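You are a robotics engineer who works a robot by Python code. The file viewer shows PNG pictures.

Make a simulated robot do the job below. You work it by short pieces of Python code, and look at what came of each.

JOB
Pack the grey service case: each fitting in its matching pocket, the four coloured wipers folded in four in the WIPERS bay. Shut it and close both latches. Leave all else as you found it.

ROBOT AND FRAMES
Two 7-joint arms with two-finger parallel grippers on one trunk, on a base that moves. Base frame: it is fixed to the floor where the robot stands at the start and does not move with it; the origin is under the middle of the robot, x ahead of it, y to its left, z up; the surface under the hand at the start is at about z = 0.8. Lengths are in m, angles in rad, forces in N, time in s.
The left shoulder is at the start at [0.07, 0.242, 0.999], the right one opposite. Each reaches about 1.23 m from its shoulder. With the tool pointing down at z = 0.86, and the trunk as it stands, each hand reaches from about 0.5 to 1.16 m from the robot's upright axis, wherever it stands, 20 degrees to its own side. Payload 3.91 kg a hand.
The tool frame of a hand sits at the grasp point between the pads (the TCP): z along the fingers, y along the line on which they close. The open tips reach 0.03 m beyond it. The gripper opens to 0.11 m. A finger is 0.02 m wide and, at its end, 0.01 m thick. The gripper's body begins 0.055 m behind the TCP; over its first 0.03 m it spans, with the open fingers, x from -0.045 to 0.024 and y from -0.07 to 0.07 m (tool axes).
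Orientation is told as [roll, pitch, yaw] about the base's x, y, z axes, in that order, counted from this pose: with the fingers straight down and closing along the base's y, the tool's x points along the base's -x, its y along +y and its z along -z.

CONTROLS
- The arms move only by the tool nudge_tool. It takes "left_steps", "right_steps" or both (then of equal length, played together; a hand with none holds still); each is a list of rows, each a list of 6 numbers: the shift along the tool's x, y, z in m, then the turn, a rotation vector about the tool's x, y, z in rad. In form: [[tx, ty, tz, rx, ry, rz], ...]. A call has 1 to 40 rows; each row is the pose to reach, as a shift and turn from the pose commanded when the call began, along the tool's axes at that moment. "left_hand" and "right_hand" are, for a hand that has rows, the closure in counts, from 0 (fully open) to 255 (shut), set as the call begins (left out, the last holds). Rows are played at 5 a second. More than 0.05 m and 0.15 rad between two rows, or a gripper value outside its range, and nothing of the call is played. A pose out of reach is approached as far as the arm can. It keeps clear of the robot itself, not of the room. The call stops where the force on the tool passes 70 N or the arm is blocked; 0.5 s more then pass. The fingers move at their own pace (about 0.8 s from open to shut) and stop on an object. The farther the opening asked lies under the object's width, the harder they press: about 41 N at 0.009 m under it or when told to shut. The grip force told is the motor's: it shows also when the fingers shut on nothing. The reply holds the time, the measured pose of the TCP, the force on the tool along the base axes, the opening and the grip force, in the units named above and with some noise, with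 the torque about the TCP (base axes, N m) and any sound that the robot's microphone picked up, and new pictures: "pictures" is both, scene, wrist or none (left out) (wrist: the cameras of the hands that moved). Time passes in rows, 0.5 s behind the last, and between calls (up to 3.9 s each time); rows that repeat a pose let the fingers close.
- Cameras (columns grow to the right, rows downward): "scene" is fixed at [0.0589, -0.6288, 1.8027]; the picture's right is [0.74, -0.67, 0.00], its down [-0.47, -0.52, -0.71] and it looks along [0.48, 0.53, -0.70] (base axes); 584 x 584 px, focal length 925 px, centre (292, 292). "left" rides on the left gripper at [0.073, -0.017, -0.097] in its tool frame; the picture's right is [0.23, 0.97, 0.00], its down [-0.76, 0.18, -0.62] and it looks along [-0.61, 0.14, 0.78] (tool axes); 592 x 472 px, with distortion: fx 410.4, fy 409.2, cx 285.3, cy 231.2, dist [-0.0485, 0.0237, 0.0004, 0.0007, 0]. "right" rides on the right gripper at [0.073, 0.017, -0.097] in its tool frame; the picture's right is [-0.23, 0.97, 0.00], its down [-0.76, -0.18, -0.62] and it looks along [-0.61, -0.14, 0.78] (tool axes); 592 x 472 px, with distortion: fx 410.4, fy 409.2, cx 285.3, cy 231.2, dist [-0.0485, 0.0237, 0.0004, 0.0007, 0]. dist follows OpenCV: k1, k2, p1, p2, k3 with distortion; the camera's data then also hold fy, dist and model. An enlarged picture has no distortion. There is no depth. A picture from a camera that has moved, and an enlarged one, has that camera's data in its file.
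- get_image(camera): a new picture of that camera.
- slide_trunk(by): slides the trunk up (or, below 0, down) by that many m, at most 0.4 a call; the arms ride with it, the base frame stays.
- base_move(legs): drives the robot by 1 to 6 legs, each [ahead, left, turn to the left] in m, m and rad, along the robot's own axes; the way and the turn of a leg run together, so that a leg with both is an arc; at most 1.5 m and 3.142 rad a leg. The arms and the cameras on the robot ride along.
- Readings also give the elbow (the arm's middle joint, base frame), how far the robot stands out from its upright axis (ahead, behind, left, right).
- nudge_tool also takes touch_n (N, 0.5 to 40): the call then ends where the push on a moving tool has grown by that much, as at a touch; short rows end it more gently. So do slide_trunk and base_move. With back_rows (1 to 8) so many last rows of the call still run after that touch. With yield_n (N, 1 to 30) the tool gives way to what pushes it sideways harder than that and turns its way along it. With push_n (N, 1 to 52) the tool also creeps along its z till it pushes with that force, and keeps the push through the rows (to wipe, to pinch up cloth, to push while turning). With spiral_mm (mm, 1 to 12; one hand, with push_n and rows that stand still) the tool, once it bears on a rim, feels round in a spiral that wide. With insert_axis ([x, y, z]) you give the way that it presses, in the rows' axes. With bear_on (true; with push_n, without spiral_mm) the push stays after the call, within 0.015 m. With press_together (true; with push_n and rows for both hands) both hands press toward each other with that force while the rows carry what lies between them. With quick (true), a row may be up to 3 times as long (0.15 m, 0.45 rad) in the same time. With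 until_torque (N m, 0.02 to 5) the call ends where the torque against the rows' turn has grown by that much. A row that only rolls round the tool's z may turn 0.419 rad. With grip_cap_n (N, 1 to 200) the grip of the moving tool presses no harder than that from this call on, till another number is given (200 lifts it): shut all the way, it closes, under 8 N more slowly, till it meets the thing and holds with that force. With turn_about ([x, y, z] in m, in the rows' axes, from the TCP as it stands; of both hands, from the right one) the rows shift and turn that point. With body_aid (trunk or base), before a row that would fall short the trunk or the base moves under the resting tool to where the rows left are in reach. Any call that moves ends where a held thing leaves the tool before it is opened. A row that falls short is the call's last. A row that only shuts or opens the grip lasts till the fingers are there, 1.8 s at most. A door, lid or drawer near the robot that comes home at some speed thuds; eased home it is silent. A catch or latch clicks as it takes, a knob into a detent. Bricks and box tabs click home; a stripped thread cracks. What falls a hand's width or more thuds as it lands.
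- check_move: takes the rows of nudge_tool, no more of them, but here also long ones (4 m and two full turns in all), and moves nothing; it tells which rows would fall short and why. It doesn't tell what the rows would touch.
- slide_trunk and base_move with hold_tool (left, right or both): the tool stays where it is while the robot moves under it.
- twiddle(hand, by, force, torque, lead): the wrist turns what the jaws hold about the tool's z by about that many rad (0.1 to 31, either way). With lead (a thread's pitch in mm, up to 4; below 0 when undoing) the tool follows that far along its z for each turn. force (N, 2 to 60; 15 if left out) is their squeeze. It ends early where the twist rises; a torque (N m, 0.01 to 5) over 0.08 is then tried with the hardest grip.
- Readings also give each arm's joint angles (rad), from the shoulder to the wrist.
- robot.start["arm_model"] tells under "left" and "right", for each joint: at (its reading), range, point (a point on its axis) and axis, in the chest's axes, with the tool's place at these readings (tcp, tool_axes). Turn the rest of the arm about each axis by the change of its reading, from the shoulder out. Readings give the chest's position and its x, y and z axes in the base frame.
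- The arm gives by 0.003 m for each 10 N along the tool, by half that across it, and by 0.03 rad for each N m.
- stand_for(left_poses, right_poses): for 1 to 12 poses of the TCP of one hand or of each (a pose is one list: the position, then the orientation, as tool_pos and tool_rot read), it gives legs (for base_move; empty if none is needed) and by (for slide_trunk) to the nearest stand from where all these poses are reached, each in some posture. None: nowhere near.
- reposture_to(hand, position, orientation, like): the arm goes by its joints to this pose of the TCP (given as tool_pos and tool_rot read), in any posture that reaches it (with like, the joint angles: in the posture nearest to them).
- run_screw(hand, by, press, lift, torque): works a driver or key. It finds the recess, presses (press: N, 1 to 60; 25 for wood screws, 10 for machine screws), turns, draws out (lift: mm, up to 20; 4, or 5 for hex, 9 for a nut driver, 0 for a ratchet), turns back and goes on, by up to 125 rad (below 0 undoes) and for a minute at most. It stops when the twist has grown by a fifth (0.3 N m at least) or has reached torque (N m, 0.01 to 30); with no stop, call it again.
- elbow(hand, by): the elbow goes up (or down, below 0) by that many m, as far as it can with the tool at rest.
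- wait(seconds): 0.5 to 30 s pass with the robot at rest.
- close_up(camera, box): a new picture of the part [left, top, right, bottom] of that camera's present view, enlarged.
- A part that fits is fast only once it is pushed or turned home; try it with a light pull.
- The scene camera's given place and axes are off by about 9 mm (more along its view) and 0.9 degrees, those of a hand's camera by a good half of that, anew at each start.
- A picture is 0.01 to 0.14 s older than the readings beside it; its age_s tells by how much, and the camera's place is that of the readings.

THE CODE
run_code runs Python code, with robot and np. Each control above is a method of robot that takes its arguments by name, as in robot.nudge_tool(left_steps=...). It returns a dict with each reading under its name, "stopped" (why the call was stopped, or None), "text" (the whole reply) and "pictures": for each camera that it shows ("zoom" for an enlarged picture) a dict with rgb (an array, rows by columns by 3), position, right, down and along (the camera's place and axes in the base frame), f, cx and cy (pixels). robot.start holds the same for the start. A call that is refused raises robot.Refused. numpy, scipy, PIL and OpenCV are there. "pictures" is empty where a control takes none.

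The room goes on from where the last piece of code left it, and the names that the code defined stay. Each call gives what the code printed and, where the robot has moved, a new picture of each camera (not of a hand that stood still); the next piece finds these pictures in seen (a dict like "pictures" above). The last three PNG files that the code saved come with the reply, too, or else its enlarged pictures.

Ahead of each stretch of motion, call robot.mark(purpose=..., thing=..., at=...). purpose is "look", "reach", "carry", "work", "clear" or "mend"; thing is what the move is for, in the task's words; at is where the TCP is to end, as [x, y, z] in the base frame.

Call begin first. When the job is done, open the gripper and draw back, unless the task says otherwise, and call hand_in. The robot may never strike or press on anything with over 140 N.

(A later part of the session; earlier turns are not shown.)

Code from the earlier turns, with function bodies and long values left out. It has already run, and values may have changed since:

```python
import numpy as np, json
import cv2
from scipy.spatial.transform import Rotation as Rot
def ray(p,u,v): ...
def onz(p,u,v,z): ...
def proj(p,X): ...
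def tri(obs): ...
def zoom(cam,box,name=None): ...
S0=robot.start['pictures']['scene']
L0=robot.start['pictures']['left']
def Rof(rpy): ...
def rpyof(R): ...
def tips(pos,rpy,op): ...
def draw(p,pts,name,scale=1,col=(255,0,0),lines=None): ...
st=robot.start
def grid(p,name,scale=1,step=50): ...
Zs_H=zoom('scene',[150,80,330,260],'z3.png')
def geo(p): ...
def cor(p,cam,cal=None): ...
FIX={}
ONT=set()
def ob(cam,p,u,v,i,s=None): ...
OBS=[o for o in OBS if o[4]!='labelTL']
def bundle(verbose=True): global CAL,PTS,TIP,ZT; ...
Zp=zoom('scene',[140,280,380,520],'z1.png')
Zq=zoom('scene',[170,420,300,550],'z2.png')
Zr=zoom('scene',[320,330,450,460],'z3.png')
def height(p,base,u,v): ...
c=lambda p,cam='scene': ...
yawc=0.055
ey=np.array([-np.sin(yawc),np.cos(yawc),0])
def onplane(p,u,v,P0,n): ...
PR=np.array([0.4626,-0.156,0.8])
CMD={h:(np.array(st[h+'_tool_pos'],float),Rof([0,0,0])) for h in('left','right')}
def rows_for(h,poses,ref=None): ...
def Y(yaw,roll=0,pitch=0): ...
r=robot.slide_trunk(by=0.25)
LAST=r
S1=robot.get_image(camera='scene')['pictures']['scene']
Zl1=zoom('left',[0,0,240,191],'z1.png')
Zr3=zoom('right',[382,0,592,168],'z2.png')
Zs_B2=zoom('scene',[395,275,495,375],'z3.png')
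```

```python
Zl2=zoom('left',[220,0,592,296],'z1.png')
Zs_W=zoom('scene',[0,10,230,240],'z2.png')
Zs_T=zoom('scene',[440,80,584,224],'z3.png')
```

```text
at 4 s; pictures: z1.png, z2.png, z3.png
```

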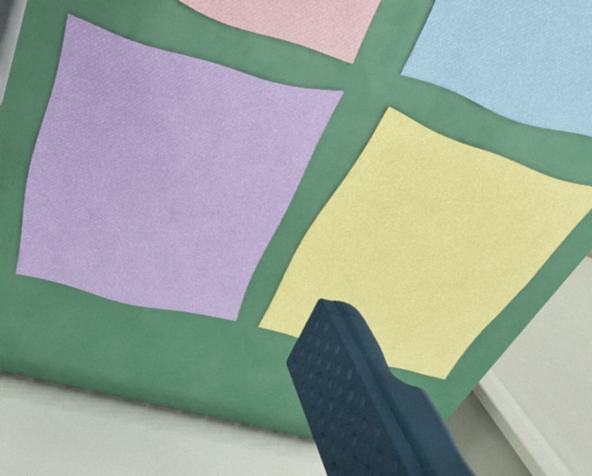

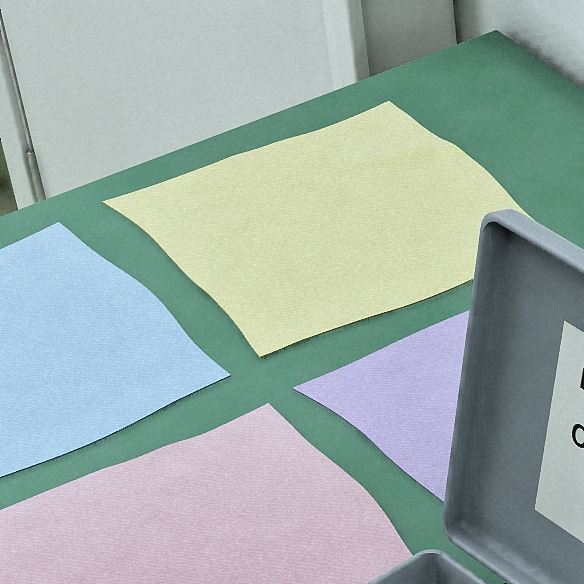

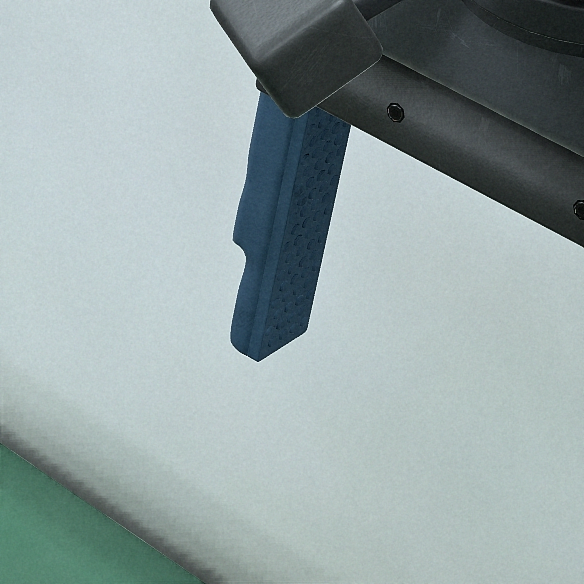

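```python
for sx in(-1,1): FIX[f'rightB1{sx}']=(np.array(LAST['right_tool_pos']),Rof(LAST['right_tool_rot']),sx,1,0.11)
ob('scene',Zs_T,258.5,362,'rightB11');ob('scene',Zs_T,307,331,'rightB1-1')
for i,a in dict(pinkBL=(353.5,63),purFL=(343.5,91.5),yelFR=(389,107),bluBR=(402,74),yelBL=(444,379),purFR=(68.5,14.5),purBR=(17,272.5),purBL=(236.5,320),yelBR=(259,325.5)).items(): ob('left',Zl2,*a,i);ONT.add(i)
for i,a in dict(purFR=(251,61.5),purBR=(208,274),purBL=(402.5,307),yelBR=(421,311.5),yelBL=(573.5,345.5)).items(): ob('left',L0,*a,i,1.0)
ob('scene',Zs_W,389,101,'yelBL');ob('scene',Zs_W,102,201,'yelFL');ob('scene',Zs_W,59,222,'bluBL');ONT|={'yelFL','bluBL'}
ob('left',Zl1,379,74,'labelTL');ob('scene',Zs_H,234,182,'labelTL')
ob('right',Zr3,112.5,210,'knob');ob('scene',Zs_B2,396,286,'knob')
ob('right',Zr3,119,123,'blueBot',3);ob('right',Zr3,172,182,'blueT2',3);ob('scene',Zs_B2,294,262,'blueT2',6)
ob('right',Zr3,83,264,'blueT3',3);ob('scene',Zs_B2,497,291,'blueT3',6)
ob('right',Zr3,258,224,'redT1',3);ob('scene',Zs_B2,259,122,'redT1',6)
ob('right',Zr3,214,168,'redB1',3);ob('scene',Zs_B2,225,260,'redB1',6);ONT.add('redB1')
ids=bundle()
for i in ids: print(i,PTS[i])
q=c(Zl1,'left')
for n,uv in dict(orange=(195,190),yel=(309,300),white=(461,274)).items():
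    print(n,[onz(q,*uv,z) for z in(0.82,0.83,0.84)])
q=c(Zr3,'right')
for uv in[(258,224),(416,113),(397,68),(233,183)]: print('red',onz(q,*uv,0.827))
for uv in[(83,264),(172,182),(133,136),(43,222)]: print('blue',onz(q,*uv,0.826))
```

```text
{'scene': array([ 0.0123,  0.0056,  0.0017, -0.0042,  0.002 , -0.0036]), 'left': array([ 0.0069, -0.0004,  0.0003, -0.0037,  0.0002,  0.0009]), 'right': array([ 0.0045, -0.0033,  0.0058,  0.0074, -0.0013, -0.0058])} 
zt 0.7999448103021763 0.0018979108930274721 tip [0.0292 0.0096 0.0008] cost 17.620410651711204 n 151
sd [0.0023 0.0022 0.0022 0.0018 0.0019 0.0018 0.0004 0.0006 0.0014 0.0018 0.0021 0.0016 0.0004 0.0007 0.0014 0.0029 0.0026 0.0019]
  left left-1-1 [0.1106 1.5303]
bluBL [0.7049 0.8359 0.8009]
bluBR [0.6954 0.5875 0.8008]
blueBot [ 0.8248 -0.1262  0.8008]
blueT2 [ 0.8492 -0.1087  0.8221]
blueT3 [ 0.8765 -0.1497  0.825 ]
blueTop [ 0.8273 -0.1245  0.8211]
knob [ 0.8506 -0.1381  0.8359]
labelBL [0.6785 0.2126 0.9226]
labelTL [0.7096 0.215  1.0388]
pinkBL [0.6967 0.5428 0.801 ]
purBL [0.9703 0.5387 0.8009]
purBR [0.966  0.2901 0.801 ]
purFL [0.7192 0.5458 0.8011]
purFR [0.7154 0.2968 0.8009]
redB1 [ 0.8544 -0.0841  0.8008]
redT1 [ 0.8747 -0.0729  0.8278]
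yelBL [0.9947 0.8127 0.801 ]
yelBR [0.9722 0.5658 0.801 ]
yelFL [0.7444 0.8393 0.8009]
yelFR [0.7223 0.591  0.801 ]
orange [array([0.8544, 0.0604, 0.82  ]), array([0.8502, 0.0646, 0.83  ]), array([0.846 , 0.0688, 0.84  ])]
yel [array([0.9078, 0.1231, 0.82  ]), array([0.9027, 0.1262, 0.83  ]), array([0.8976, 0.1293, 0.84  ])]
white [array([0.87  , 0.2131, 0.82  ]), array([0.8656, 0.2146, 0.83  ]), array([0.8611, 0.2162, 0.84  ])]
red [ 0.8749 -0.0724  0.827 ]
red [ 0.8419 -0.0095  0.827 ]
red [ 0.8219 -0.0195  0.827 ]
red [ 0.854  -0.0841  0.827 ]
blue [ 0.876  -0.1497  0.826 ]
blue [ 0.8479 -0.11    0.826 ]
blue [ 0.8246 -0.1265  0.826 ]
blue [ 0.8527 -0.1666  0.826 ]
at 4 s; pictures: none, as the robot has not moved
```

```python
from scipy.spatial.transform import Slerp
def meas(h,r=None):
    r=r or LAST; return np.array(r[h+'_tool_pos'],float),Rof(r[h+'_tool_rot'])
def sync(h,rot=False):
    P,R=meas(h); CMD[h]=(P,R if rot else CMD[h][1])
sync('left');sync('right')
def dense(start,wps,blend=0.04):
    pts=[start]+[(np.array(P,float),R) for P,R in wps]
    Ps=np.array([p for p,_ in pts]);n=len(pts)-1
    seg=[max(np.linalg.norm(Ps[i+1]-Ps[i]),Rot.from_matrix(pts[i][1].T@pts[i+1][1]).magnitude()/3,1e-6) for i in range(n)]
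    s=np.r_[0,np.cumsum(seg)];ss=np.linspace(0,s[-1],600)
    P=np.stack([np.interp(ss,s,Ps[:,k]) for k in range(3)],1)
    for i in range(1,n):
        b=min(blend,seg[i-1]*(0.5 if i>1 else 0.8),seg[i]*(0.5 if i<n-1 else 0.8))
        m=np.abs(ss-s[i])<b;t=((ss[m]-s[i]+b)/(2*b))[:,None]
        A=Ps[i]+(Ps[i-1]-Ps[i])*b/seg[i-1];B=Ps[i]+(Ps[i+1]-Ps[i])*b/seg[i]
        P[m]=(1-t)**2*A+2*t*(1-t)*Ps[i]+t*t*B
    Rs=Slerp(s,Rot.from_matrix([R for _,R in pts]))(np.clip(ss,0,s[-1]))
    d=np.maximum(np.linalg.norm(np.diff(P,axis=0),axis=1),(Rs[:-1].inv()*Rs[1:]).magnitude()/3)
    return P,Rs,np.r_[0,np.cumsum(d)]
def profile(L,v,n=None):
    if n is None: n=max(2,int(np.ceil(L/v+(2.2 if L>2*v else 1))))
    k=np.arange(n)+.5;w=np.minimum(1,np.minimum(k/2.0,(n-k)/2.4));w=np.maximum(w,0.05)
    return np.cumsum(w)/w.sum()
def path(h,wps,v=0.042,blend=0.04,n=None,start=None):
    P,Rs,s=dense(start or CMD[h],wps,blend)
    u=profile(s[-1],v,n)*s[-1];s2=s+np.arange(len(s))*1e-12
    idx=np.interp(u,s2,np.arange(len(s)));idx[-1]=len(s)-1
    Rr=Slerp(np.arange(len(s)),Rs)(idx).as_matrix()
    return [(np.array([np.interp(i,np.arange(len(s)),P[:,k]) for k in range(3)]),R) for i,R in zip(idx,Rr)]
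def cnt(op): return int(np.clip(round(255*(1-op/0.11)),0,255))
def show(r,hs=('left','right')):
    s=f"t={r['t']} stopped={r['stopped']}"
    for h in hs: s+=f"\n {h}: pos {r[h+'_tool_pos']} rot {r[h+'_tool_rot']} F {r[h+'_ft_force']} M {r[h+'_moment']} op {r[h+'_opening']} grip {r[h+'_gripper_force']} elbow {r[h+'_elbow']} cmd-err {np.round(np.array(r[h+'_tool_pos'])-CMD[h][0],4)}"
    known=('t:','left_tool','right_tool','left_ft_force:','right_ft_force:','left_moment','right_moment','left_opening','right_opening','left_gripper','right_gripper','left_joint','right_joint','left_elbow','right_elbow','trunk travel','robot x','stands out','chest')
    for l in r['text'].split('\n'):
        if not l.startswith(known): s+='\n  > '+l
    print(s)
def play(left=None,right=None,lg=None,rg=None,quiet=False,**kw):
    global LAST
    a={}
    for h,ps,g in(('left',left,lg),('right',right,rg)):
        if ps is not None:
            a[h+'_steps']=rows_for(h,ps)
            if g is not None: a[h+'_hand']=g
    r=robot.nudge_tool(**a,**kw);LAST=r
    hs=[h for h,ps in(('left',left),('right',right)) if ps is not None]
    for h,ps in(('left',left),('right',right)):
        if ps is not None:
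            CMD[h]=(np.array(ps[-1][0],float),ps[-1][1])
            if r['stopped'] or 'push_n' in kw or 'yield_n' in kw: sync(h,rot=('yield_n' in kw) or Rot.from_matrix(meas(h)[1].T@CMD[h][1]).magnitude()>0.03)
    if not quiet: show(r,hs)
    return r
def go(h,wps,g=None,v=0.042,blend=0.04,hold=0,**kw):
    ps=path(h,wps,v,blend);ps+=[ps[-1]]*hold
    return play(**{h:ps,h[0]+'g':g},**kw)
def grip(h,g,n=1,**kw): return play(**{h:[CMD[h]]*n,h[0]+'g':g},**kw)
def pic(cam): return robot.get_image(camera=cam)['pictures'][cam]
def purple_pos():
    out=[]
    for Z,capc in[(Zq,(402,463)),(Zr,(356,468))]: out.append(onz(c(Z),*capc,0.838))
    return out
print(purple_pos())
pB=purple_pos()[1]
robot.mark(purpose='reach',thing='purple fitting',at=[pB[0],pB[1],0.85])
r=go('right',[([pB[0],pB[1]-0.01,1.02],Y(0.35)),([pB[0],pB[1],0.905],Y(0.35))],g=cnt(0.055))
```

```text
[array([ 0.4259, -0.1889,  0.838 ]), array([ 0.6415, -0.2106,  0.838 ])]
t=7.0 stopped=None
 right: pos [0.6402, -0.2105, 0.9069] rot [-0.002, 0.002, 0.346] F [0.2, 0.4, 0.2] M [-0.06, 0.03, 0.01] op 0.0547 grip 0.0 elbow [0.427, -0.65, 1.229] cmd-err [-0.0013  0.0001  0.0019]
  > right joints allow a turn about the tool's z of: [2.094, -3.84]
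at 7 s; pictures: scene, right
```

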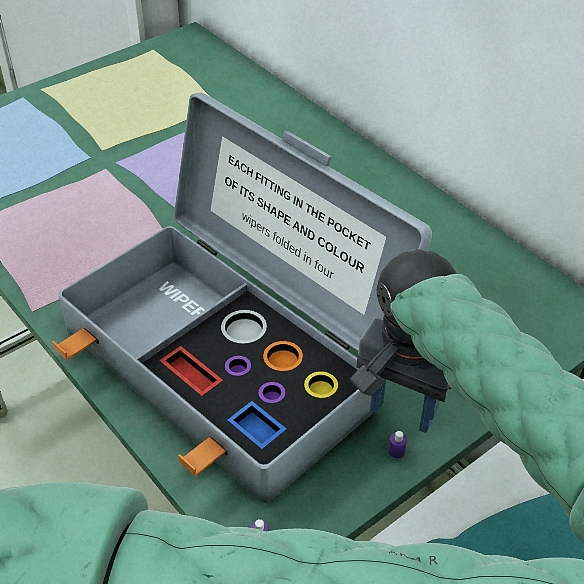

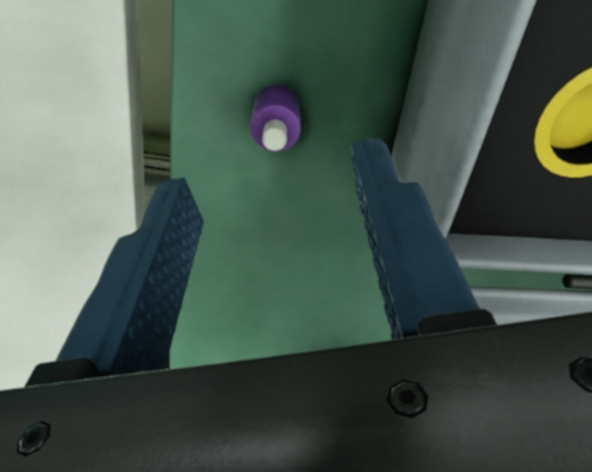

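```python
R2=seen['right'];LB=LAST
Za=zoom('right',[216,70,336,166],'z1.png')
Zb=zoom('right',[432,50,592,330],'z2.png')
Zc=zoom('scene',[360,380,460,480],'z3.png')
```

```text
at 7 s; pictures: z1.png, z2.png, z3.png
```

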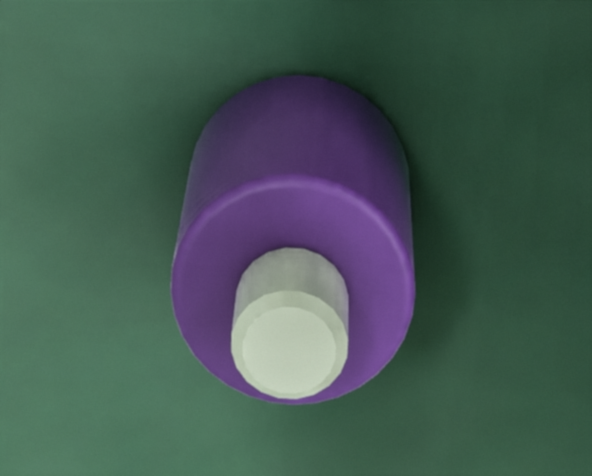

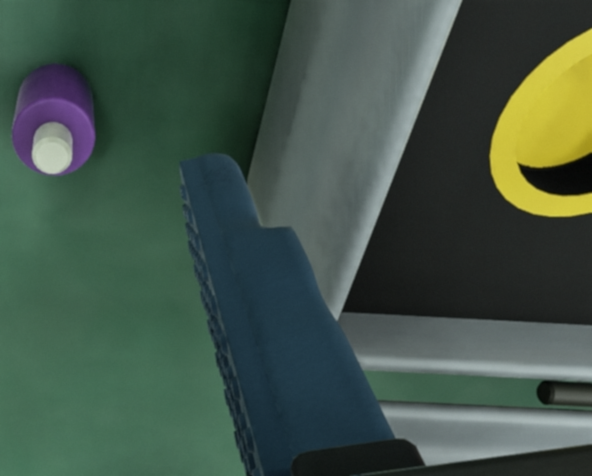

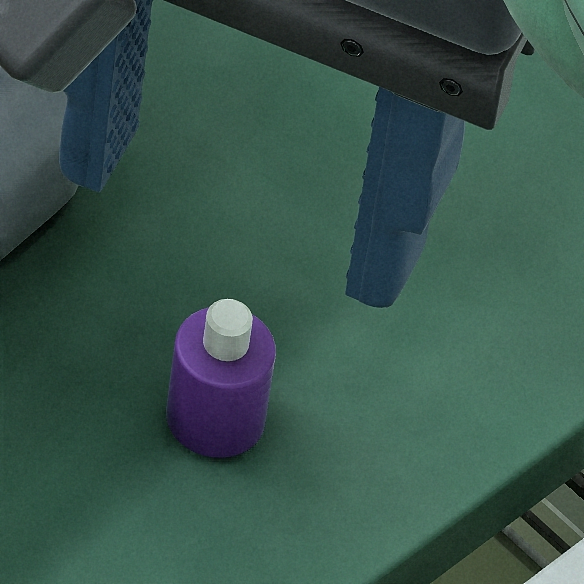

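```python
for sy in(-1,1):
    for sx in(-1,1): FIX[f'rC{sy}{sx}']=(np.array(LB['right_tool_pos']),Rof(LB['right_tool_rot']),sx,sy,0.0547)
ob('scene',Zc,100,191,'rC11');ob('scene',Zc,345,295,'rC-11')
ob('right',Za,289,352,'capB');ob('scene',Zc,229.5,316,'capB')
ob('right',R2,184,177.5,'rC-11');ob('right',R2,203.5,221,'rC-1-1');ob('right',R2,352,143.5,'rC11')
ids=bundle();print(PTS['capB'])
def hsv(p): return cv2.cvtColor(cv2.GaussianBlur(p['rgb'],(0,0),0.8),cv2.COLOR_RGB2HSV)
def rays_z(q,uv,z):
    return np.array([onz(q,u,v,z) for u,v in uv])
def fitcirc(P):
    x,y=P[:,0],P[:,1];s=np.linalg.lstsq(np.c_[2*x,2*y,np.ones(len(x))],x*x+y*y,rcond=None)[0]
    r=np.sqrt(s[2]+s[0]**2+s[1]**2);return s[:2],r,np.std(np.hypot(x-s[0],y-s[1]))
def outer(p,seed,thr=70):
    # outer edge of a bright ring on the dark foam
    V=cv2.GaussianBlur(p['rgb'],(0,0),0.7).max(2).astype(float)
    ring=np.median(V[seed[1]-1:seed[1]+2,seed[0]-1:seed[0]+2]);m=(V>(ring+45)/2).astype(np.uint8)
    n,lab=cv2.connectedComponents(m,connectivity=4);m=(lab==lab[seed[1],seed[0]]).astype(np.uint8)
    m4=cv2.resize(V*cv2.dilate(m,np.ones((5,5),np.uint8)),None,fx=4,fy=4,interpolation=cv2.INTER_LINEAR)>(ring+45)/2
    cs,_=cv2.findContours(m4.astype(np.uint8),cv2.RETR_EXTERNAL,cv2.CHAIN_APPROX_NONE);C=max(cs,key=len)[:,0].astype(float)
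    C=(C+.5)/4-.5;H,W=V.shape
    return C[(C[:,0]>2)&(C[:,0]<W-3)&(C[:,1]>2)&(C[:,1]<H-3)][::4]
Cy_r=outer(Zb,(505,175));Cy_s=outer(Zp,(406,255))
for z in(0.855,0.86,0.865,0.87):
    print(z,fitcirc(rays_z(c(Zb,'right'),Cy_r,z)),fitcirc(rays_z(c(Zp),Cy_s,z)))
q=c(Za,'right')
top=np.array([(171,285),(415,285),(293,404),(293,178),(205,209),(381,209),(205,370),(381,368)],float)
for z in(0.826,0.828,0.83): print(z,fitcirc(rays_z(q,top,z)))
print(onz(q,300,73,0.8))
```

```text
{'scene': array([ 0.0129,  0.0065,  0.0026, -0.0034,  0.0016, -0.0046]), 'left': array([ 0.0069, -0.0003, -0.0004, -0.0037,  0.0002,  0.0008]), 'right': array([ 0.0043, -0.0034,  0.0051,  0.0065, -0.0005, -0.006 ])} 
zt 0.800481849031841 0.0017125117452015787 tip [0.0293 0.0096 0.0011] cost 19.438517982621814 n 165
sd [0.0021 0.0021 0.0018 0.0016 0.0017 0.0014 0.0004 0.0006 0.0009 0.0018 0.0021 0.0016 0.0004 0.0007 0.001  0.0027 0.0024 0.0017]
[ 0.6422 -0.2107  0.839 ]
0.855 (array([ 0.613 , -0.0965]), np.float64(0.018431153067013945), np.float64(0.00436048219808076)) (array([ 0.6138, -0.0943]), np.float64(0.021982085138790793), np.float64(7.923610791197752e-05))
0.86 (array([ 0.6114, -0.1006]), np.float64(0.017787000557022467), np.float64(0.004208087199113905)) (array([ 0.6109, -0.0972]), np.float64(0.021865320115946524), np.float64(7.88152194524727e-05))
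0.865 (array([ 0.6097, -0.1047]), np.float64(0.0171428480470642), np.float64(0.00405569220014673)) (array([ 0.608 , -0.1001]), np.float64(0.02174855509309584), np.float64(7.839433099296766e-05))
0.87 (array([ 0.6081, -0.1088]), np.float64(0.01649869553708341), np.float64(0.0039032972011794342)) (array([ 0.6051, -0.103 ]), np.float64(0.021631790070243295), np.float64(7.797344253346133e-05))
0.826 (array([ 0.6427, -0.2106]), np.float64(0.011100453927319238), np.float64(0.00014559709047689564))
0.828 (array([ 0.6418, -0.2107]), np.float64(0.010971427742293349), np.float64(0.00014390474192426064))
0.83 (array([ 0.6409, -0.2107]), np.float64(0.01084240155725444), np.float64(0.000142212393371625))
[ 0.6313 -0.2118  0.8   ]
at 7 s; pictures: none, as the robot has not moved
```

```python
hull=cv2.convexHull(Cy_r.astype(np.float32))[:,0]; hull=hull[hull[:,0]<585]
for z in(0.855,0.86,0.865): print(z,fitcirc(rays_z(c(Zb,'right'),hull,z)))
seeds=dict(white=(202,113),orange=(305,185),yellow=(406,255),pur1=(211,208),pur2=(293,273))
RING={n:outer(Zp,s) for n,s in seeds.items()}
for n,C in RING.items(): print(n,fitcirc(rays_z(c(Zp),C,0.86)))
sync('right')
robot.mark(purpose='reach',thing='purple fitting',at=[0.6422,-0.2107,0.846])
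r=go('right',[([0.6422,-0.2107,0.846],Y(0.35))],v=0.03)
r=grip('right',255)
```

```text
0.855 (array([ 0.6117, -0.0919]), np.float64(0.023438729292775802), np.float64(3.48228374171748e-05))
0.86 (array([ 0.6101, -0.0961]), np.float64(0.022619566419454857), np.float64(3.360581002637169e-05))
0.865 (array([ 0.6085, -0.1004]), np.float64(0.02180040354617753), np.float64(3.238878263553939e-05))
white (array([0.6021, 0.0491]), np.float64(0.03137713300590376), np.float64(7.881470148113804e-05))
orange (array([ 0.6067, -0.027 ]), np.float64(0.02637159269549586), np.float64(7.897539138441505e-05))
yellow (array([ 0.6109, -0.0972]), np.float64(0.021865320115946524), np.float64(7.88152194524727e-05))
pur1 (array([ 0.5507, -0.0001]), np.float64(0.017323241535958864), np.float64(6.72843989289051e-05))
pur2 (array([ 0.5545, -0.0643]), np.float64(0.017318643812796353), np.float64(5.932230139170752e-05))
t=8.4 stopped=None
 right: pos [0.6422, -0.2115, 0.8462] rot [-0.002, 0.002, 0.346] F [0.1, 0.5, 0.2] M [-0.07, 0.01, 0.0] op 0.0547 grip 0.2 elbow [0.434, -0.642, 1.202] cmd-err [ 0.     -0.0008  0.0002]
  > right joints allow a turn about the tool's z of: [2.094, -3.84]
t=9.5 stopped=None
 right: pos [0.642, -0.2112, 0.8465] rot [-0.002, 0.005, 0.345] F [0.5, 0.0, 1.0] M [-0.06, 0.04, 0.0] op 0.0204 grip 41.2 elbow [0.434, -0.642, 1.202] cmd-err [-0.0002 -0.0005  0.0005]
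  > left_mean force: [0.08, -0.06, 0.07]
  > right_mean force: [0.2, 0.33, 0.62]
  > right joints allow a turn about the tool's z of: [2.094, -3.84]
at 9 s; pictures: scene, right
```

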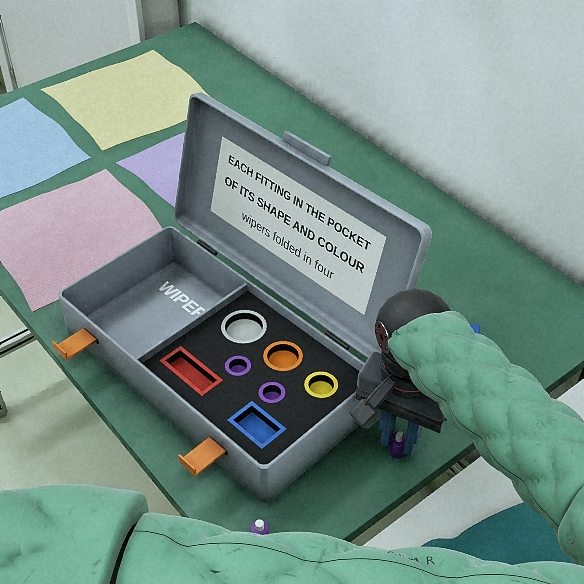

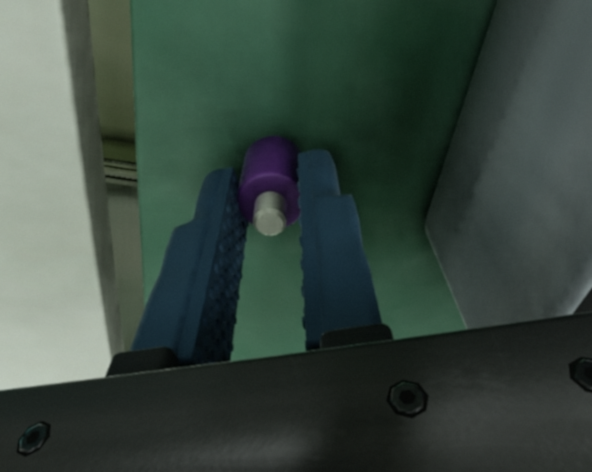

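```python
ZF=0.864
POCK={n:fitcirc(rays_z(c(Zp),C,ZF))[0] for n,C in RING.items()};print(POCK)
x,y=POCK['pur1']
robot.mark(purpose='carry',thing='purple fitting',at=[x,y,0.897])
r=go('right',[([0.632,-0.2107,0.965],Y(0.35)),([x,y-0.01,0.965],Y(0.35)),([x,y,0.928],Y(0.35))],blend=0.045)
LC=LAST;R3=pic('right');Za=zoom('right',[186,60,366,240],'z1.png');Zc=zoom('scene',[190,300,290,400],'z2.png')
```

```text
{'white': array([0.5998, 0.0462]), 'orange': array([ 0.6044, -0.0297]), 'yellow': array([ 0.6086, -0.0995]), 'pur1': array([ 0.5486, -0.0029]), 'pur2': array([ 0.5524, -0.0668])}
t=12.1 stopped=None
 right: pos [0.5491, -0.003, 0.9283] rot [-0.002, 0.005, 0.345] F [-0.1, 0.3, 0.0] M [-0.05, -0.02, 0.0] op 0.0204 grip 41.0 elbow [0.549, -0.495, 1.222] cmd-err [ 0.0005 -0.0001  0.0003]
  > right joints allow a turn about the tool's z of: [1.745, -4.189]
at 12 s; pictures: scene, right, z1.png, z2.png
```

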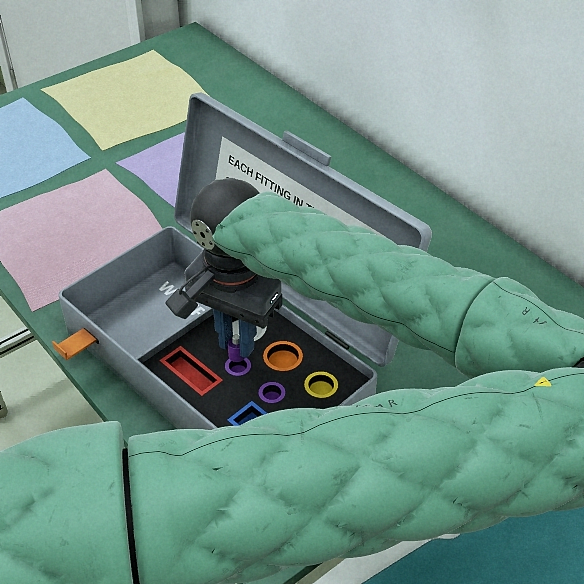

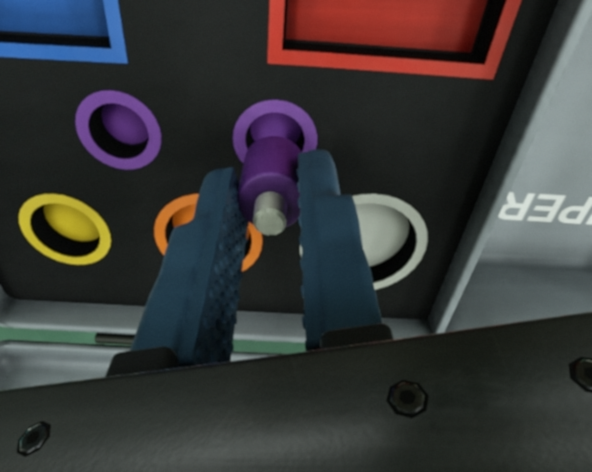

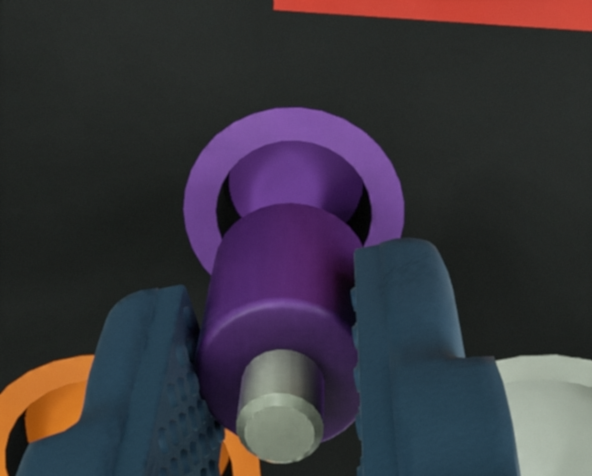

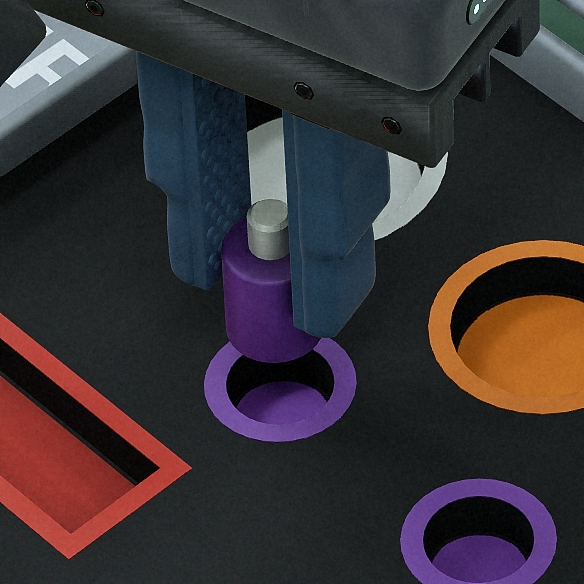

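```python
def robcirc(P,it=6):
    m=np.ones(len(P),bool)
    for k in range(it):
        cc,r,s=fitcirc(P[m]);e=np.hypot(*(P[:,:2]-cc).T)-r;m=np.abs(e)<max(1.5*s,0.0002)
    return cc,r,s
def ringfit(p,cam,seed,z,sel=None):
    C=outer(p,seed)
    if sel: C=C[[sel(u,v) for u,v in C]]
    return robcirc(rays_z(c(p,cam),C,z))
def addring(p,cam,seed,name,sel=None,s=None):
    cc,r,sd=ringfit(p,cam,seed,ZF,sel);u,v=proj(c(p,cam),[*cc,ZF])[0];ob(cam,p,u,v,name,s);print(name,cam,cc,r,sd)
for n,s in seeds.items(): addring(Zp,'scene',s,'P'+n,s=0.8)
addring(R3,'right',(82,130),'Ppur2',s=0.5);addring(R3,'right',(24,222),'Pyellow',s=0.5)
addring(Za,'right',(293,122),'Ppur1',sel=lambda u,v:v<235,s=1.5)
addring(R3,'right',(420,235),'Pwhite',sel=lambda u,v:u>385,s=0.8)
for n,a,b in[('r2',(493,79),(99,160)),('r3',(267,64.5),(201,243)),('b2',(127.5,63),(273,294))]:
    ob('right',R3,*a,n);ob('scene',Zp,*b,n)
ob('right',Za,279,430,'capC');ob('scene',Zc,269,213,'capC')
ids=bundle()
for i in ids:
    if i[0]=='P' or i in('r2','r3','b2','capC','capB'): print(i,PTS[i])
print(meas('right')[0])
```

```text
Pwhite scene [0.5998 0.0462] 0.031243085056631113 7.84779929263832e-05
Porange scene [ 0.6044 -0.0296] 0.02626080950549337 7.396208239969822e-05
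Pyellow scene [ 0.6086 -0.0995] 0.021769717967715405 7.577014006710973e-05
Ppur1 scene [ 0.5486 -0.0029] 0.01724923397758761 6.699694960416067e-05
Ppur2 scene [ 0.5524 -0.0668] 0.017244655896599886 5.906886737508062e-05
Ppur2 right [ 0.5529 -0.0675] 0.01727373889118065 4.903364208176877e-05
Pyellow right [ 0.6093 -0.1006] 0.021935736625624282 6.925368128962401e-05
Ppur1 right [ 0.5479 -0.0035] 0.016238403799722356 0.0011702899808040243
Pwhite right [0.5999 0.0483] 0.027419566390834253 0.0027476753997433805
{'scene': array([ 0.0132,  0.0063,  0.0029, -0.0034,  0.0014, -0.0044]), 'left': array([ 0.0069, -0.0003, -0.0003, -0.0038,  0.0002,  0.0007]), 'right': array([ 0.0044, -0.0033,  0.0053,  0.0074, -0.0008, -0.0058])} 
zt 0.8006269004781326 0.0016996345096358416 tip [0.0293 0.0096 0.0011] cost 22.223796453272747 n 199
sd [0.002  0.002  0.0015 0.0016 0.0016 0.0013 0.0004 0.0006 0.0009 0.0018 0.0021 0.0016 0.0004 0.0007 0.0009 0.0026 0.0023 0.0016]
Porange [-16.4205 -19.3498  30.394 ]
Ppur1 [ 0.5476 -0.0035  0.8649]
Ppur2 [ 0.5523 -0.0671  0.8649]
Pwhite [0.6025 0.0493 0.8603]
Pyellow [ 0.6082 -0.0999  0.865 ]
b2 [ 0.5246 -0.0607  0.864 ]
capB [ 0.642  -0.2107  0.8393]
capC [ 0.5483 -0.0034  0.9218]
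r2 [0.5138 0.0757 0.8634]
r3 [ 0.5189 -0.0093  0.8649]
[ 0.5491 -0.003   0.9283]
at 12 s; pictures: none, as the robot has not moved
```

```python
OBS=[o for o in OBS if not(o[4] in('Ppur1','Pwhite','Porange'))]
ids=bundle(False);ZF=0.8645
POCK={n:fitcirc(rays_z(c(Zp),C,ZF))[0] for n,C in RING.items()};print(POCK,PTS['capC'],PTS['Ppur2'],PTS['Pyellow'])
def lower(h,P,touch=4,step=0.005,**kw):
    P0,R=CMD[h];n=max(1,int(np.ceil(np.linalg.norm(np.array(P)-P0)/step)))
    ps=[]
    for k in range(1,n+1):
        f=k/n;fx=min(1,k/2) if n>2 else f
        ps.append((np.array([P0[0]+(P[0]-P0[0])*fx,P0[1]+(P[1]-P0[1])*fx,P0[2]+(P[2]-P0[2])*f]),R))
    return play(**{h:ps},touch_n=touch,**kw)
sync('right');d=POCK['pur1']-PTS['capC'][:2];P=CMD['right'][0].copy();P[:2]+=d;P[2]=0.894;print(d)
r=lower('right',P)
```

```text
{'white': array([0.5998, 0.0458]), 'orange': array([ 0.6043, -0.0299]), 'yellow': array([ 0.6085, -0.0997]), 'pur1': array([ 0.5486, -0.0032]), 'pur2': array([ 0.5525, -0.067 ])} [ 0.5484 -0.0034  0.9216] [ 0.5524 -0.0672  0.8649] [ 0.6083 -0.1     0.865 ]
[0.0002 0.0002]
t=14.2 stopped=stopped in row 7 (right hand): the force on the tool changed by as much as was asked; the commanded pose now lies on the row's line, as far along as the tool got
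 right: pos [0.5495, -0.0029, 0.8974] rot [-0.004, 0.007, 0.346] F [-0.5, 0.0, 2.1] M [-0.09, 0.06, 0.0] op 0.0204 grip 41.4 elbow [0.548, -0.493, 1.201] cmd-err [0. 0. 0.]
  > right joints allow a turn about the tool's z of: [1.745, -4.363]
  > stopped in row 7 (right hand): the force on the tool changed by as much as was asked; the commanded pose now lies on the row's line, as far along as the tool got
at 14 s; pictures: scene, right
```

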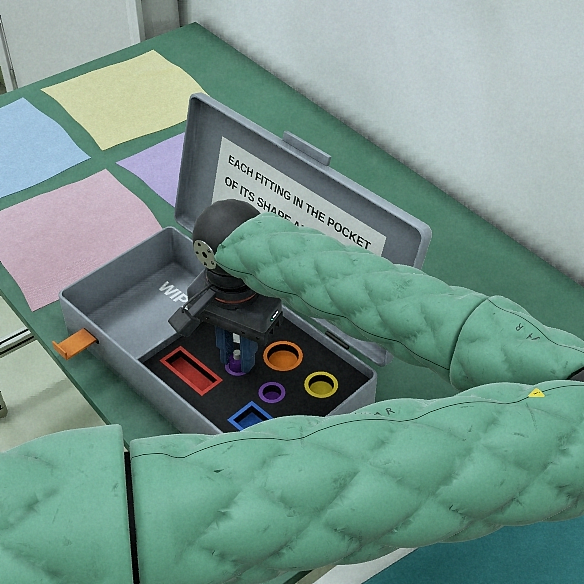

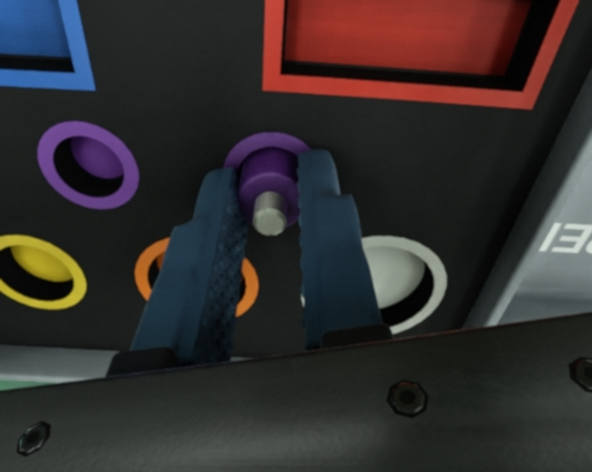

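```python
pA=onz(c(Zq),402,463,0.839);print(pA)
P=CMD['right'][0].copy()
robot.mark(purpose='clear',thing='purple fitting',at=[P[0],P[1],0.96])
r=grip('right',cnt(0.042),quiet=True)
print(robot.check_move(right_steps=rows_for('right',[([P[0],P[1],0.96],Y(0.35)),([pA[0],pA[1],0.96],Y(0.2)),([pA[0],pA[1],0.846],Y(0.2))]))['text'])
robot.mark(purpose='reach',thing='second purple fitting',at=[pA[0],pA[1],0.846])
r=go('right',[([P[0],P[1],0.965],Y(0.35)),([pA[0],pA[1],0.965],Y(0.2)),([pA[0],pA[1],0.8465],Y(0.2))],blend=0.04)
```

```text
[ 0.4264 -0.1893  0.839 ]
right hand would fall short: row 2, 3 (row 2: joint 4 at its end (1 is at the shoulder); short by 0.034 m and 0.017 rad; another posture of the arm reaches the last pose; with body_aid the robot looks for a place from which the rows are in reach)
t=16.9 stopped=None
 right: pos [0.4458, -0.1622, 0.9612] rot [-0.003, 0.004, 0.216] F [0.3, 0.7, 0.1] M [-0.11, 0.05, 0.0] op 0.0414 grip 0.2 elbow [0.42, -0.656, 1.235] cmd-err [0.0194 0.0271 0.1147]
  > right hand out of reach, approached as far as the arm can: row 8 (row 8: joint 4 at its end (1 is at the shoulder); short by 0.026 m and 0.017 rad)
  > right joints allow a turn about the tool's z of: [1.571, -4.363]
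at 17 s; pictures: scene, right
```

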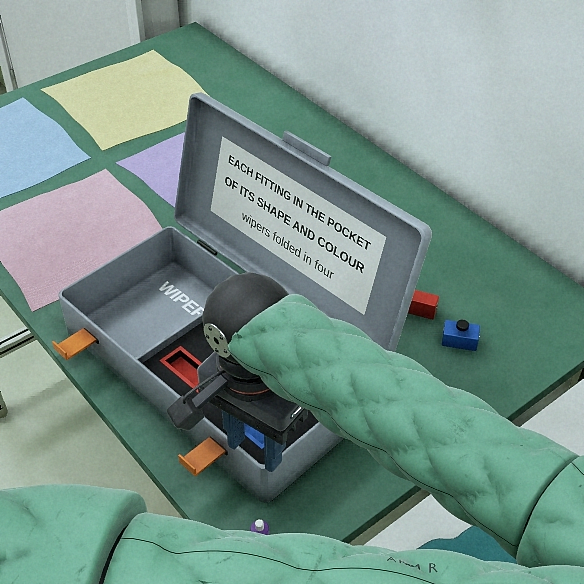

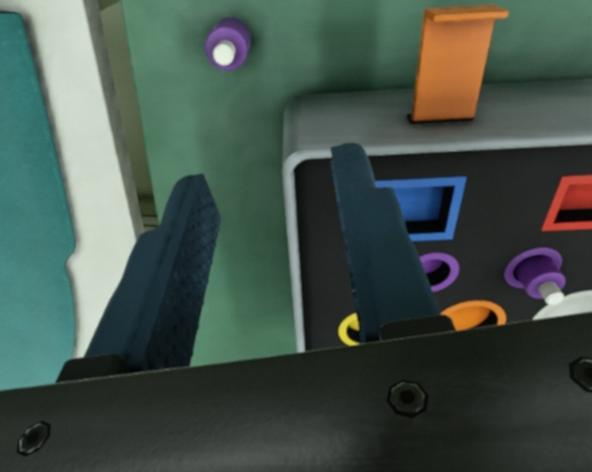

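```python
R4=seen['right'];sync('right',rot=True)
_play=play
def play(left=None,right=None,lg=None,rg=None,quiet=False,check=True,**kw):
    if check:
        a={h+'_steps':rows_for(h,ps) for h,ps in(('left',left),('right',right)) if ps is not None}
        t=robot.check_move(**a)['text']
        if 'would fall short' in t: raise RuntimeError('NOT MOVED: '+t)
    r=_play(left,right,lg,rg,quiet,**kw)
    for h,ps in(('left',left),('right',right)):
        if ps is not None and np.linalg.norm(meas(h)[0]-CMD[h][0])>0.008: print('resync',h);sync(h,rot=True)
    return r
Za=zoom('right',[190,10,270,74],'z1.png');Zb=zoom('right',[380,0,540,128],'z2.png')
print(onz(c(R4,'right'),224,54,0.839))
pA=(pA+onz(c(R4,'right'),224,54,0.839))/2
r=go('right',[([0.446,-0.187,0.918],Y(0.2)),([pA[0]+0.001,pA[1],0.878],Y(0.2)),([pA[0],pA[1],0.8465],Y(0.2))],v=0.03,blend=0.015)
```

```text
[ 0.4263 -0.1888  0.839 ]
t=18.7 stopped=None
 right: pos [0.4255, -0.1884, 0.8461] rot [-0.002, 0.002, 0.202] F [0.1, 0.5, 0.1] M [-0.08, 0.02, 0.01] op 0.0414 grip 0.0 elbow [0.394, -0.671, 1.173] cmd-err [-0.0009  0.0007 -0.0004]
  > right joints allow a turn about the tool's z of: [1.745, -4.538]
at 19 s; pictures: scene, right, z1.png, z2.png
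```

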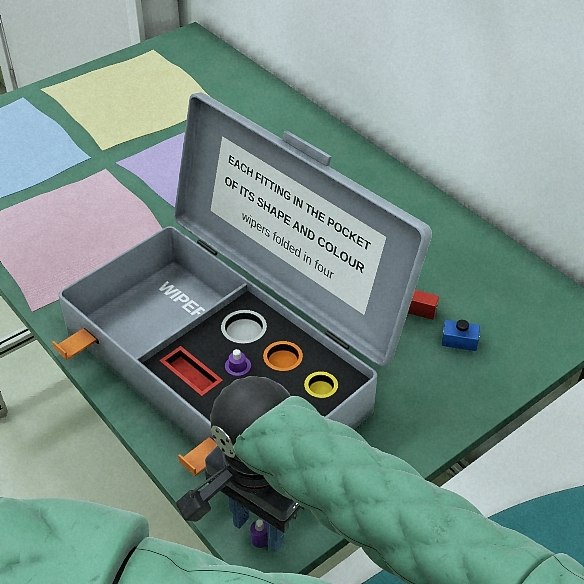

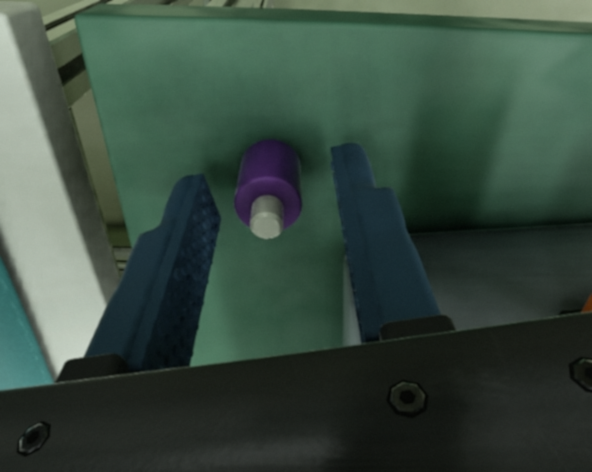

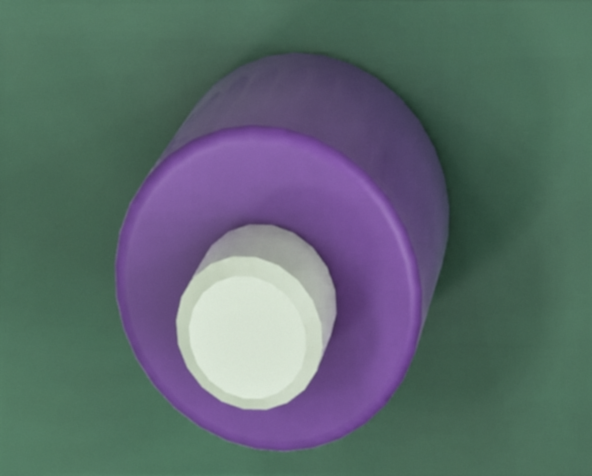

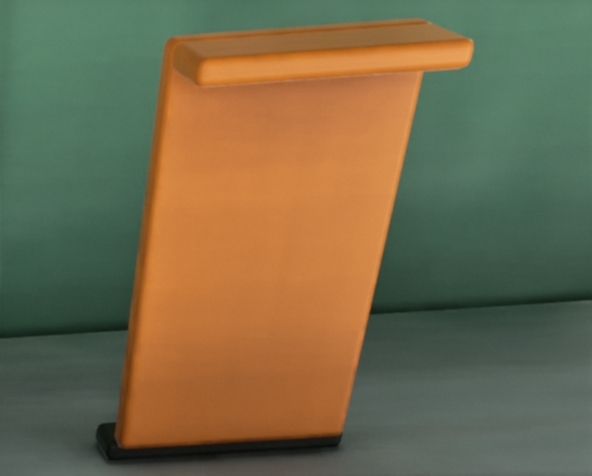

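```python
ZlatchR=Zb
r=grip('right',255)
Pg,Rg=meas('right');Za=zoom('right',[216,130,336,250],'z1.png')
def blob(p,seed,tol=25):
    im=cv2.GaussianBlur(p['rgb'],(0,0),1).astype(float);d=np.linalg.norm(im-im[seed[1],seed[0]],axis=2)<tol
    n,lab=cv2.connectedComponents(d.astype(np.uint8));m=lab==lab[seed[1],seed[0]];v,u=np.nonzero(m);return u.mean(),v.mean(),m.sum()
u,v=proj(c(Za,'right'),[pA[0],pA[1],0.839])[0];print(u,v);b=blob(Za,(int(u),int(v)),14);print(b)
cap=onz(c(Za,'right'),b[0],b[1],0.8392);off=Rg.T@(cap-Pg);print(cap,off)
```

```text
t=19.4 stopped=None
 right: pos [0.4259, -0.1887, 0.8461] rot [-0.002, 0.003, 0.202] F [-0.1, 0.4, 0.2] M [-0.06, -0.02, 0.01] op 0.0204 grip 41.1 elbow [0.393, -0.671, 1.173] cmd-err [-0.0005  0.0004 -0.0004]
  > left_mean force: [-0.27, -0.19, 0.13]
  > right_mean force: [-0.01, 0.43, 0.19]
  > right joints allow a turn about the tool's z of: [1.745, -4.538]
268.18591033762334 377.37055978239596
(np.float64(270.4810810810811), np.float64(360.953033033033), np.int64(8325))
[ 0.4247 -0.1888  0.8392] [0.0012 0.0002 0.0069]
at 19 s; pictures: scene, right, z1.png
```

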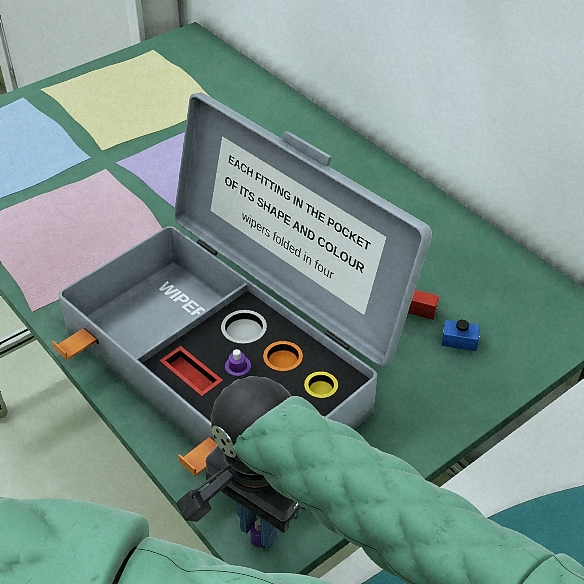

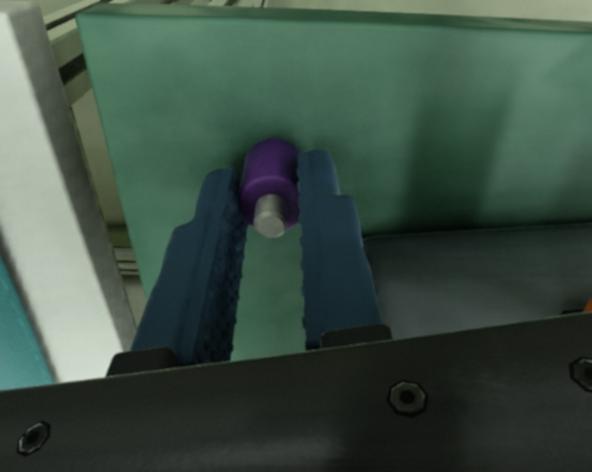

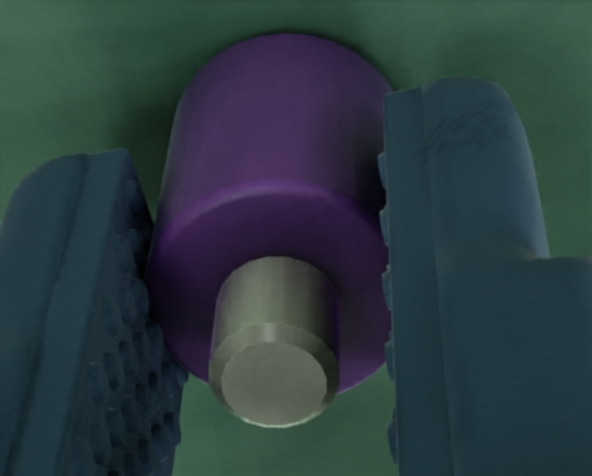

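```python
cap=onz(c(Za,'right'),273,382,0.8392);off=Rg.T@(cap-Pg);print(off)
sync('right');x,y=POCK['pur2']-(Y(0.2)@off)[:2]
robot.mark(purpose='carry',thing='second purple fitting',at=[x,y,0.897])
r=go('right',[([0.427,-0.189,0.875],Y(0.2)),([0.445,-0.189,0.915],Y(0.2)),([0.475,-0.186,0.952],Y(0.2)),([x,y-0.005,0.952],Y(0.2)),([x,y,0.92],Y(0.2))],blend=0.025,v=0.036)
sync('right')
r=lower('right',[x,y,0.894])
```

```text
[-0.0008 -0.0002  0.0069]
t=21.7 stopped=None
 right: pos [0.5518, -0.0665, 0.9204] rot [0.0, 0.002, 0.202] F [0.4, 0.3, 0.0] M [-0.05, 0.05, 0.0] op 0.0204 grip 40.8 elbow [0.51, -0.557, 1.215] cmd-err [0.0002 0.0005 0.0004]
  > right joints allow a turn about the tool's z of: [1.571, -4.363]
t=23.2 stopped=stopped in row 5 (right hand): the force on the tool changed by as much as was asked; the commanded pose now lies on the row's line, as far along as the tool got
 right: pos [0.5518, -0.0662, 0.9073] rot [0.0, 0.002, 0.202] F [0.3, 0.0, -0.3] M [-0.09, -0.02, 0.0] op 0.0204 grip 41.2 elbow [0.511, -0.556, 1.21] cmd-err [0. 0. 0.]
  > right joints allow a turn about the tool's z of: [1.745, -4.363]
  > stopped in row 5 (right hand): the force on the tool changed by as much as was asked; the commanded pose now lies on the row's line, as far along as the tool got
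at 23 s; pictures: scene, right
```

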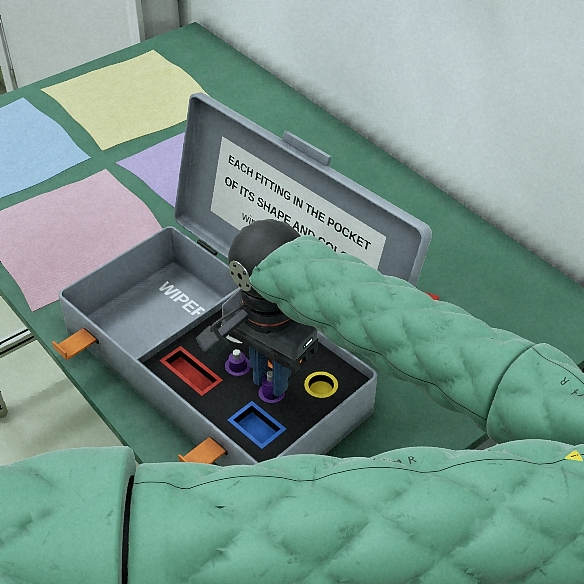

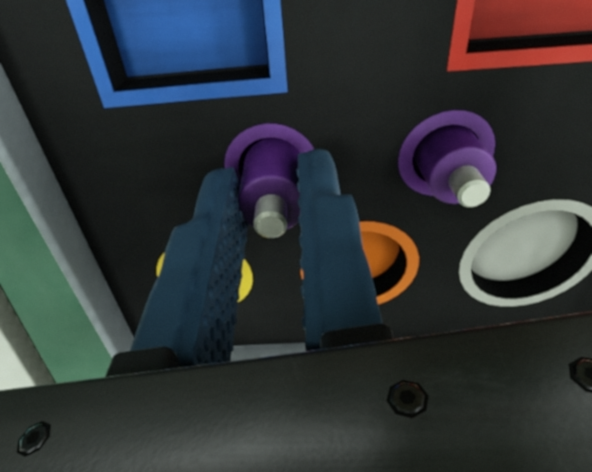

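```python
Za=zoom('right',[206,110,336,250],'z1.png');Zc=zoom('scene',[230,350,310,430],'z2.png')
Pn,Rn=meas('right')
def circ(cen,r,z,n=40): 
    t=np.linspace(0,2*np.pi,n);return np.c_[cen[0]+r*np.cos(t),cen[1]+r*np.sin(t),np.full(n,z)]
cc=Pn+Rn@off
draw(c(Za,'right'),None,'z3.png',lines=[circ(POCK['pur2'],0.01725,ZF),circ(POCK['pur2'],0.01225,ZF),circ(cc,0.011,cc[2]-0.011),circ(cc,0.004,cc[2])])
```

```text
at 23 s; pictures: z1.png, z2.png, z3.png
```

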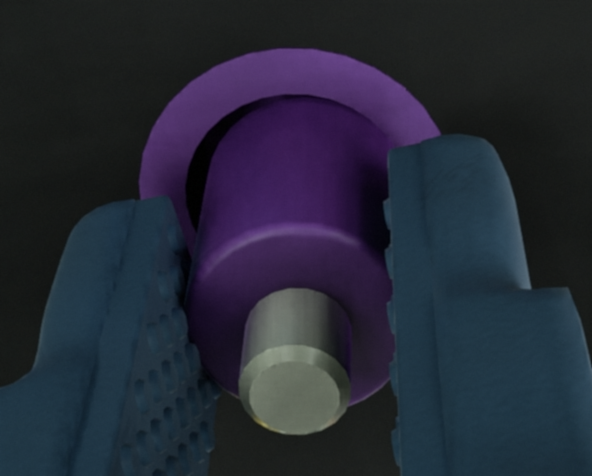

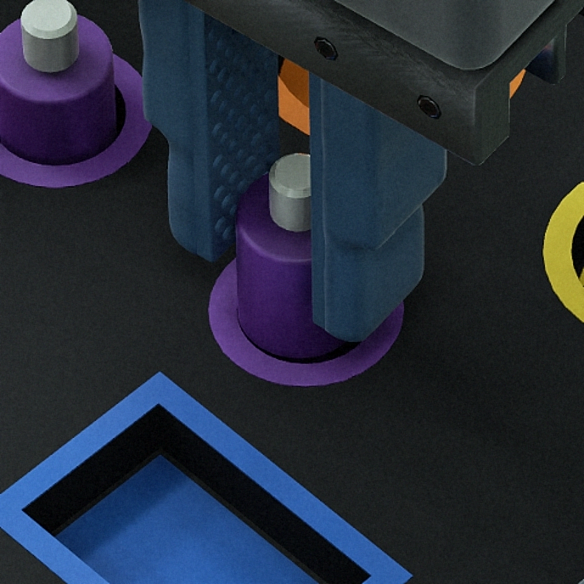

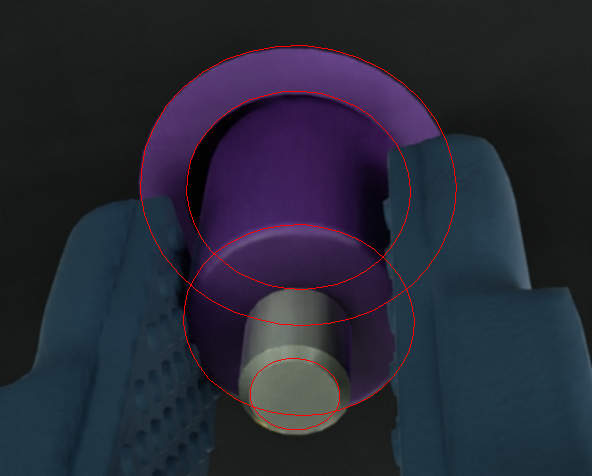

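```python
P=CMD['right'][0]+[0.0007,-0.0006,0];P[2]=0.894
r=lower('right',P,touch=5,step=0.004)
```

```text
t=24.7 stopped=stopped in row 4 (right hand): the force on the tool changed by as much as was asked; the commanded pose now lies on the row's line, as far along as the tool got
 right: pos [0.5522, -0.0672, 0.8972] rot [0.0, 0.002, 0.202] F [-0.6, 0.6, 1.3] M [-0.1, 0.02, 0.0] op 0.0204 grip 40.7 elbow [0.51, -0.556, 1.204] cmd-err [0. 0. 0.]
  > right joints allow a turn about the tool's z of: [1.745, -4.363]
  > stopped in row 4 (right hand): the force on the tool changed by as much as was asked; the commanded pose now lies on the row's line, as far along as the tool got
at 25 s; pictures: scene, right
```

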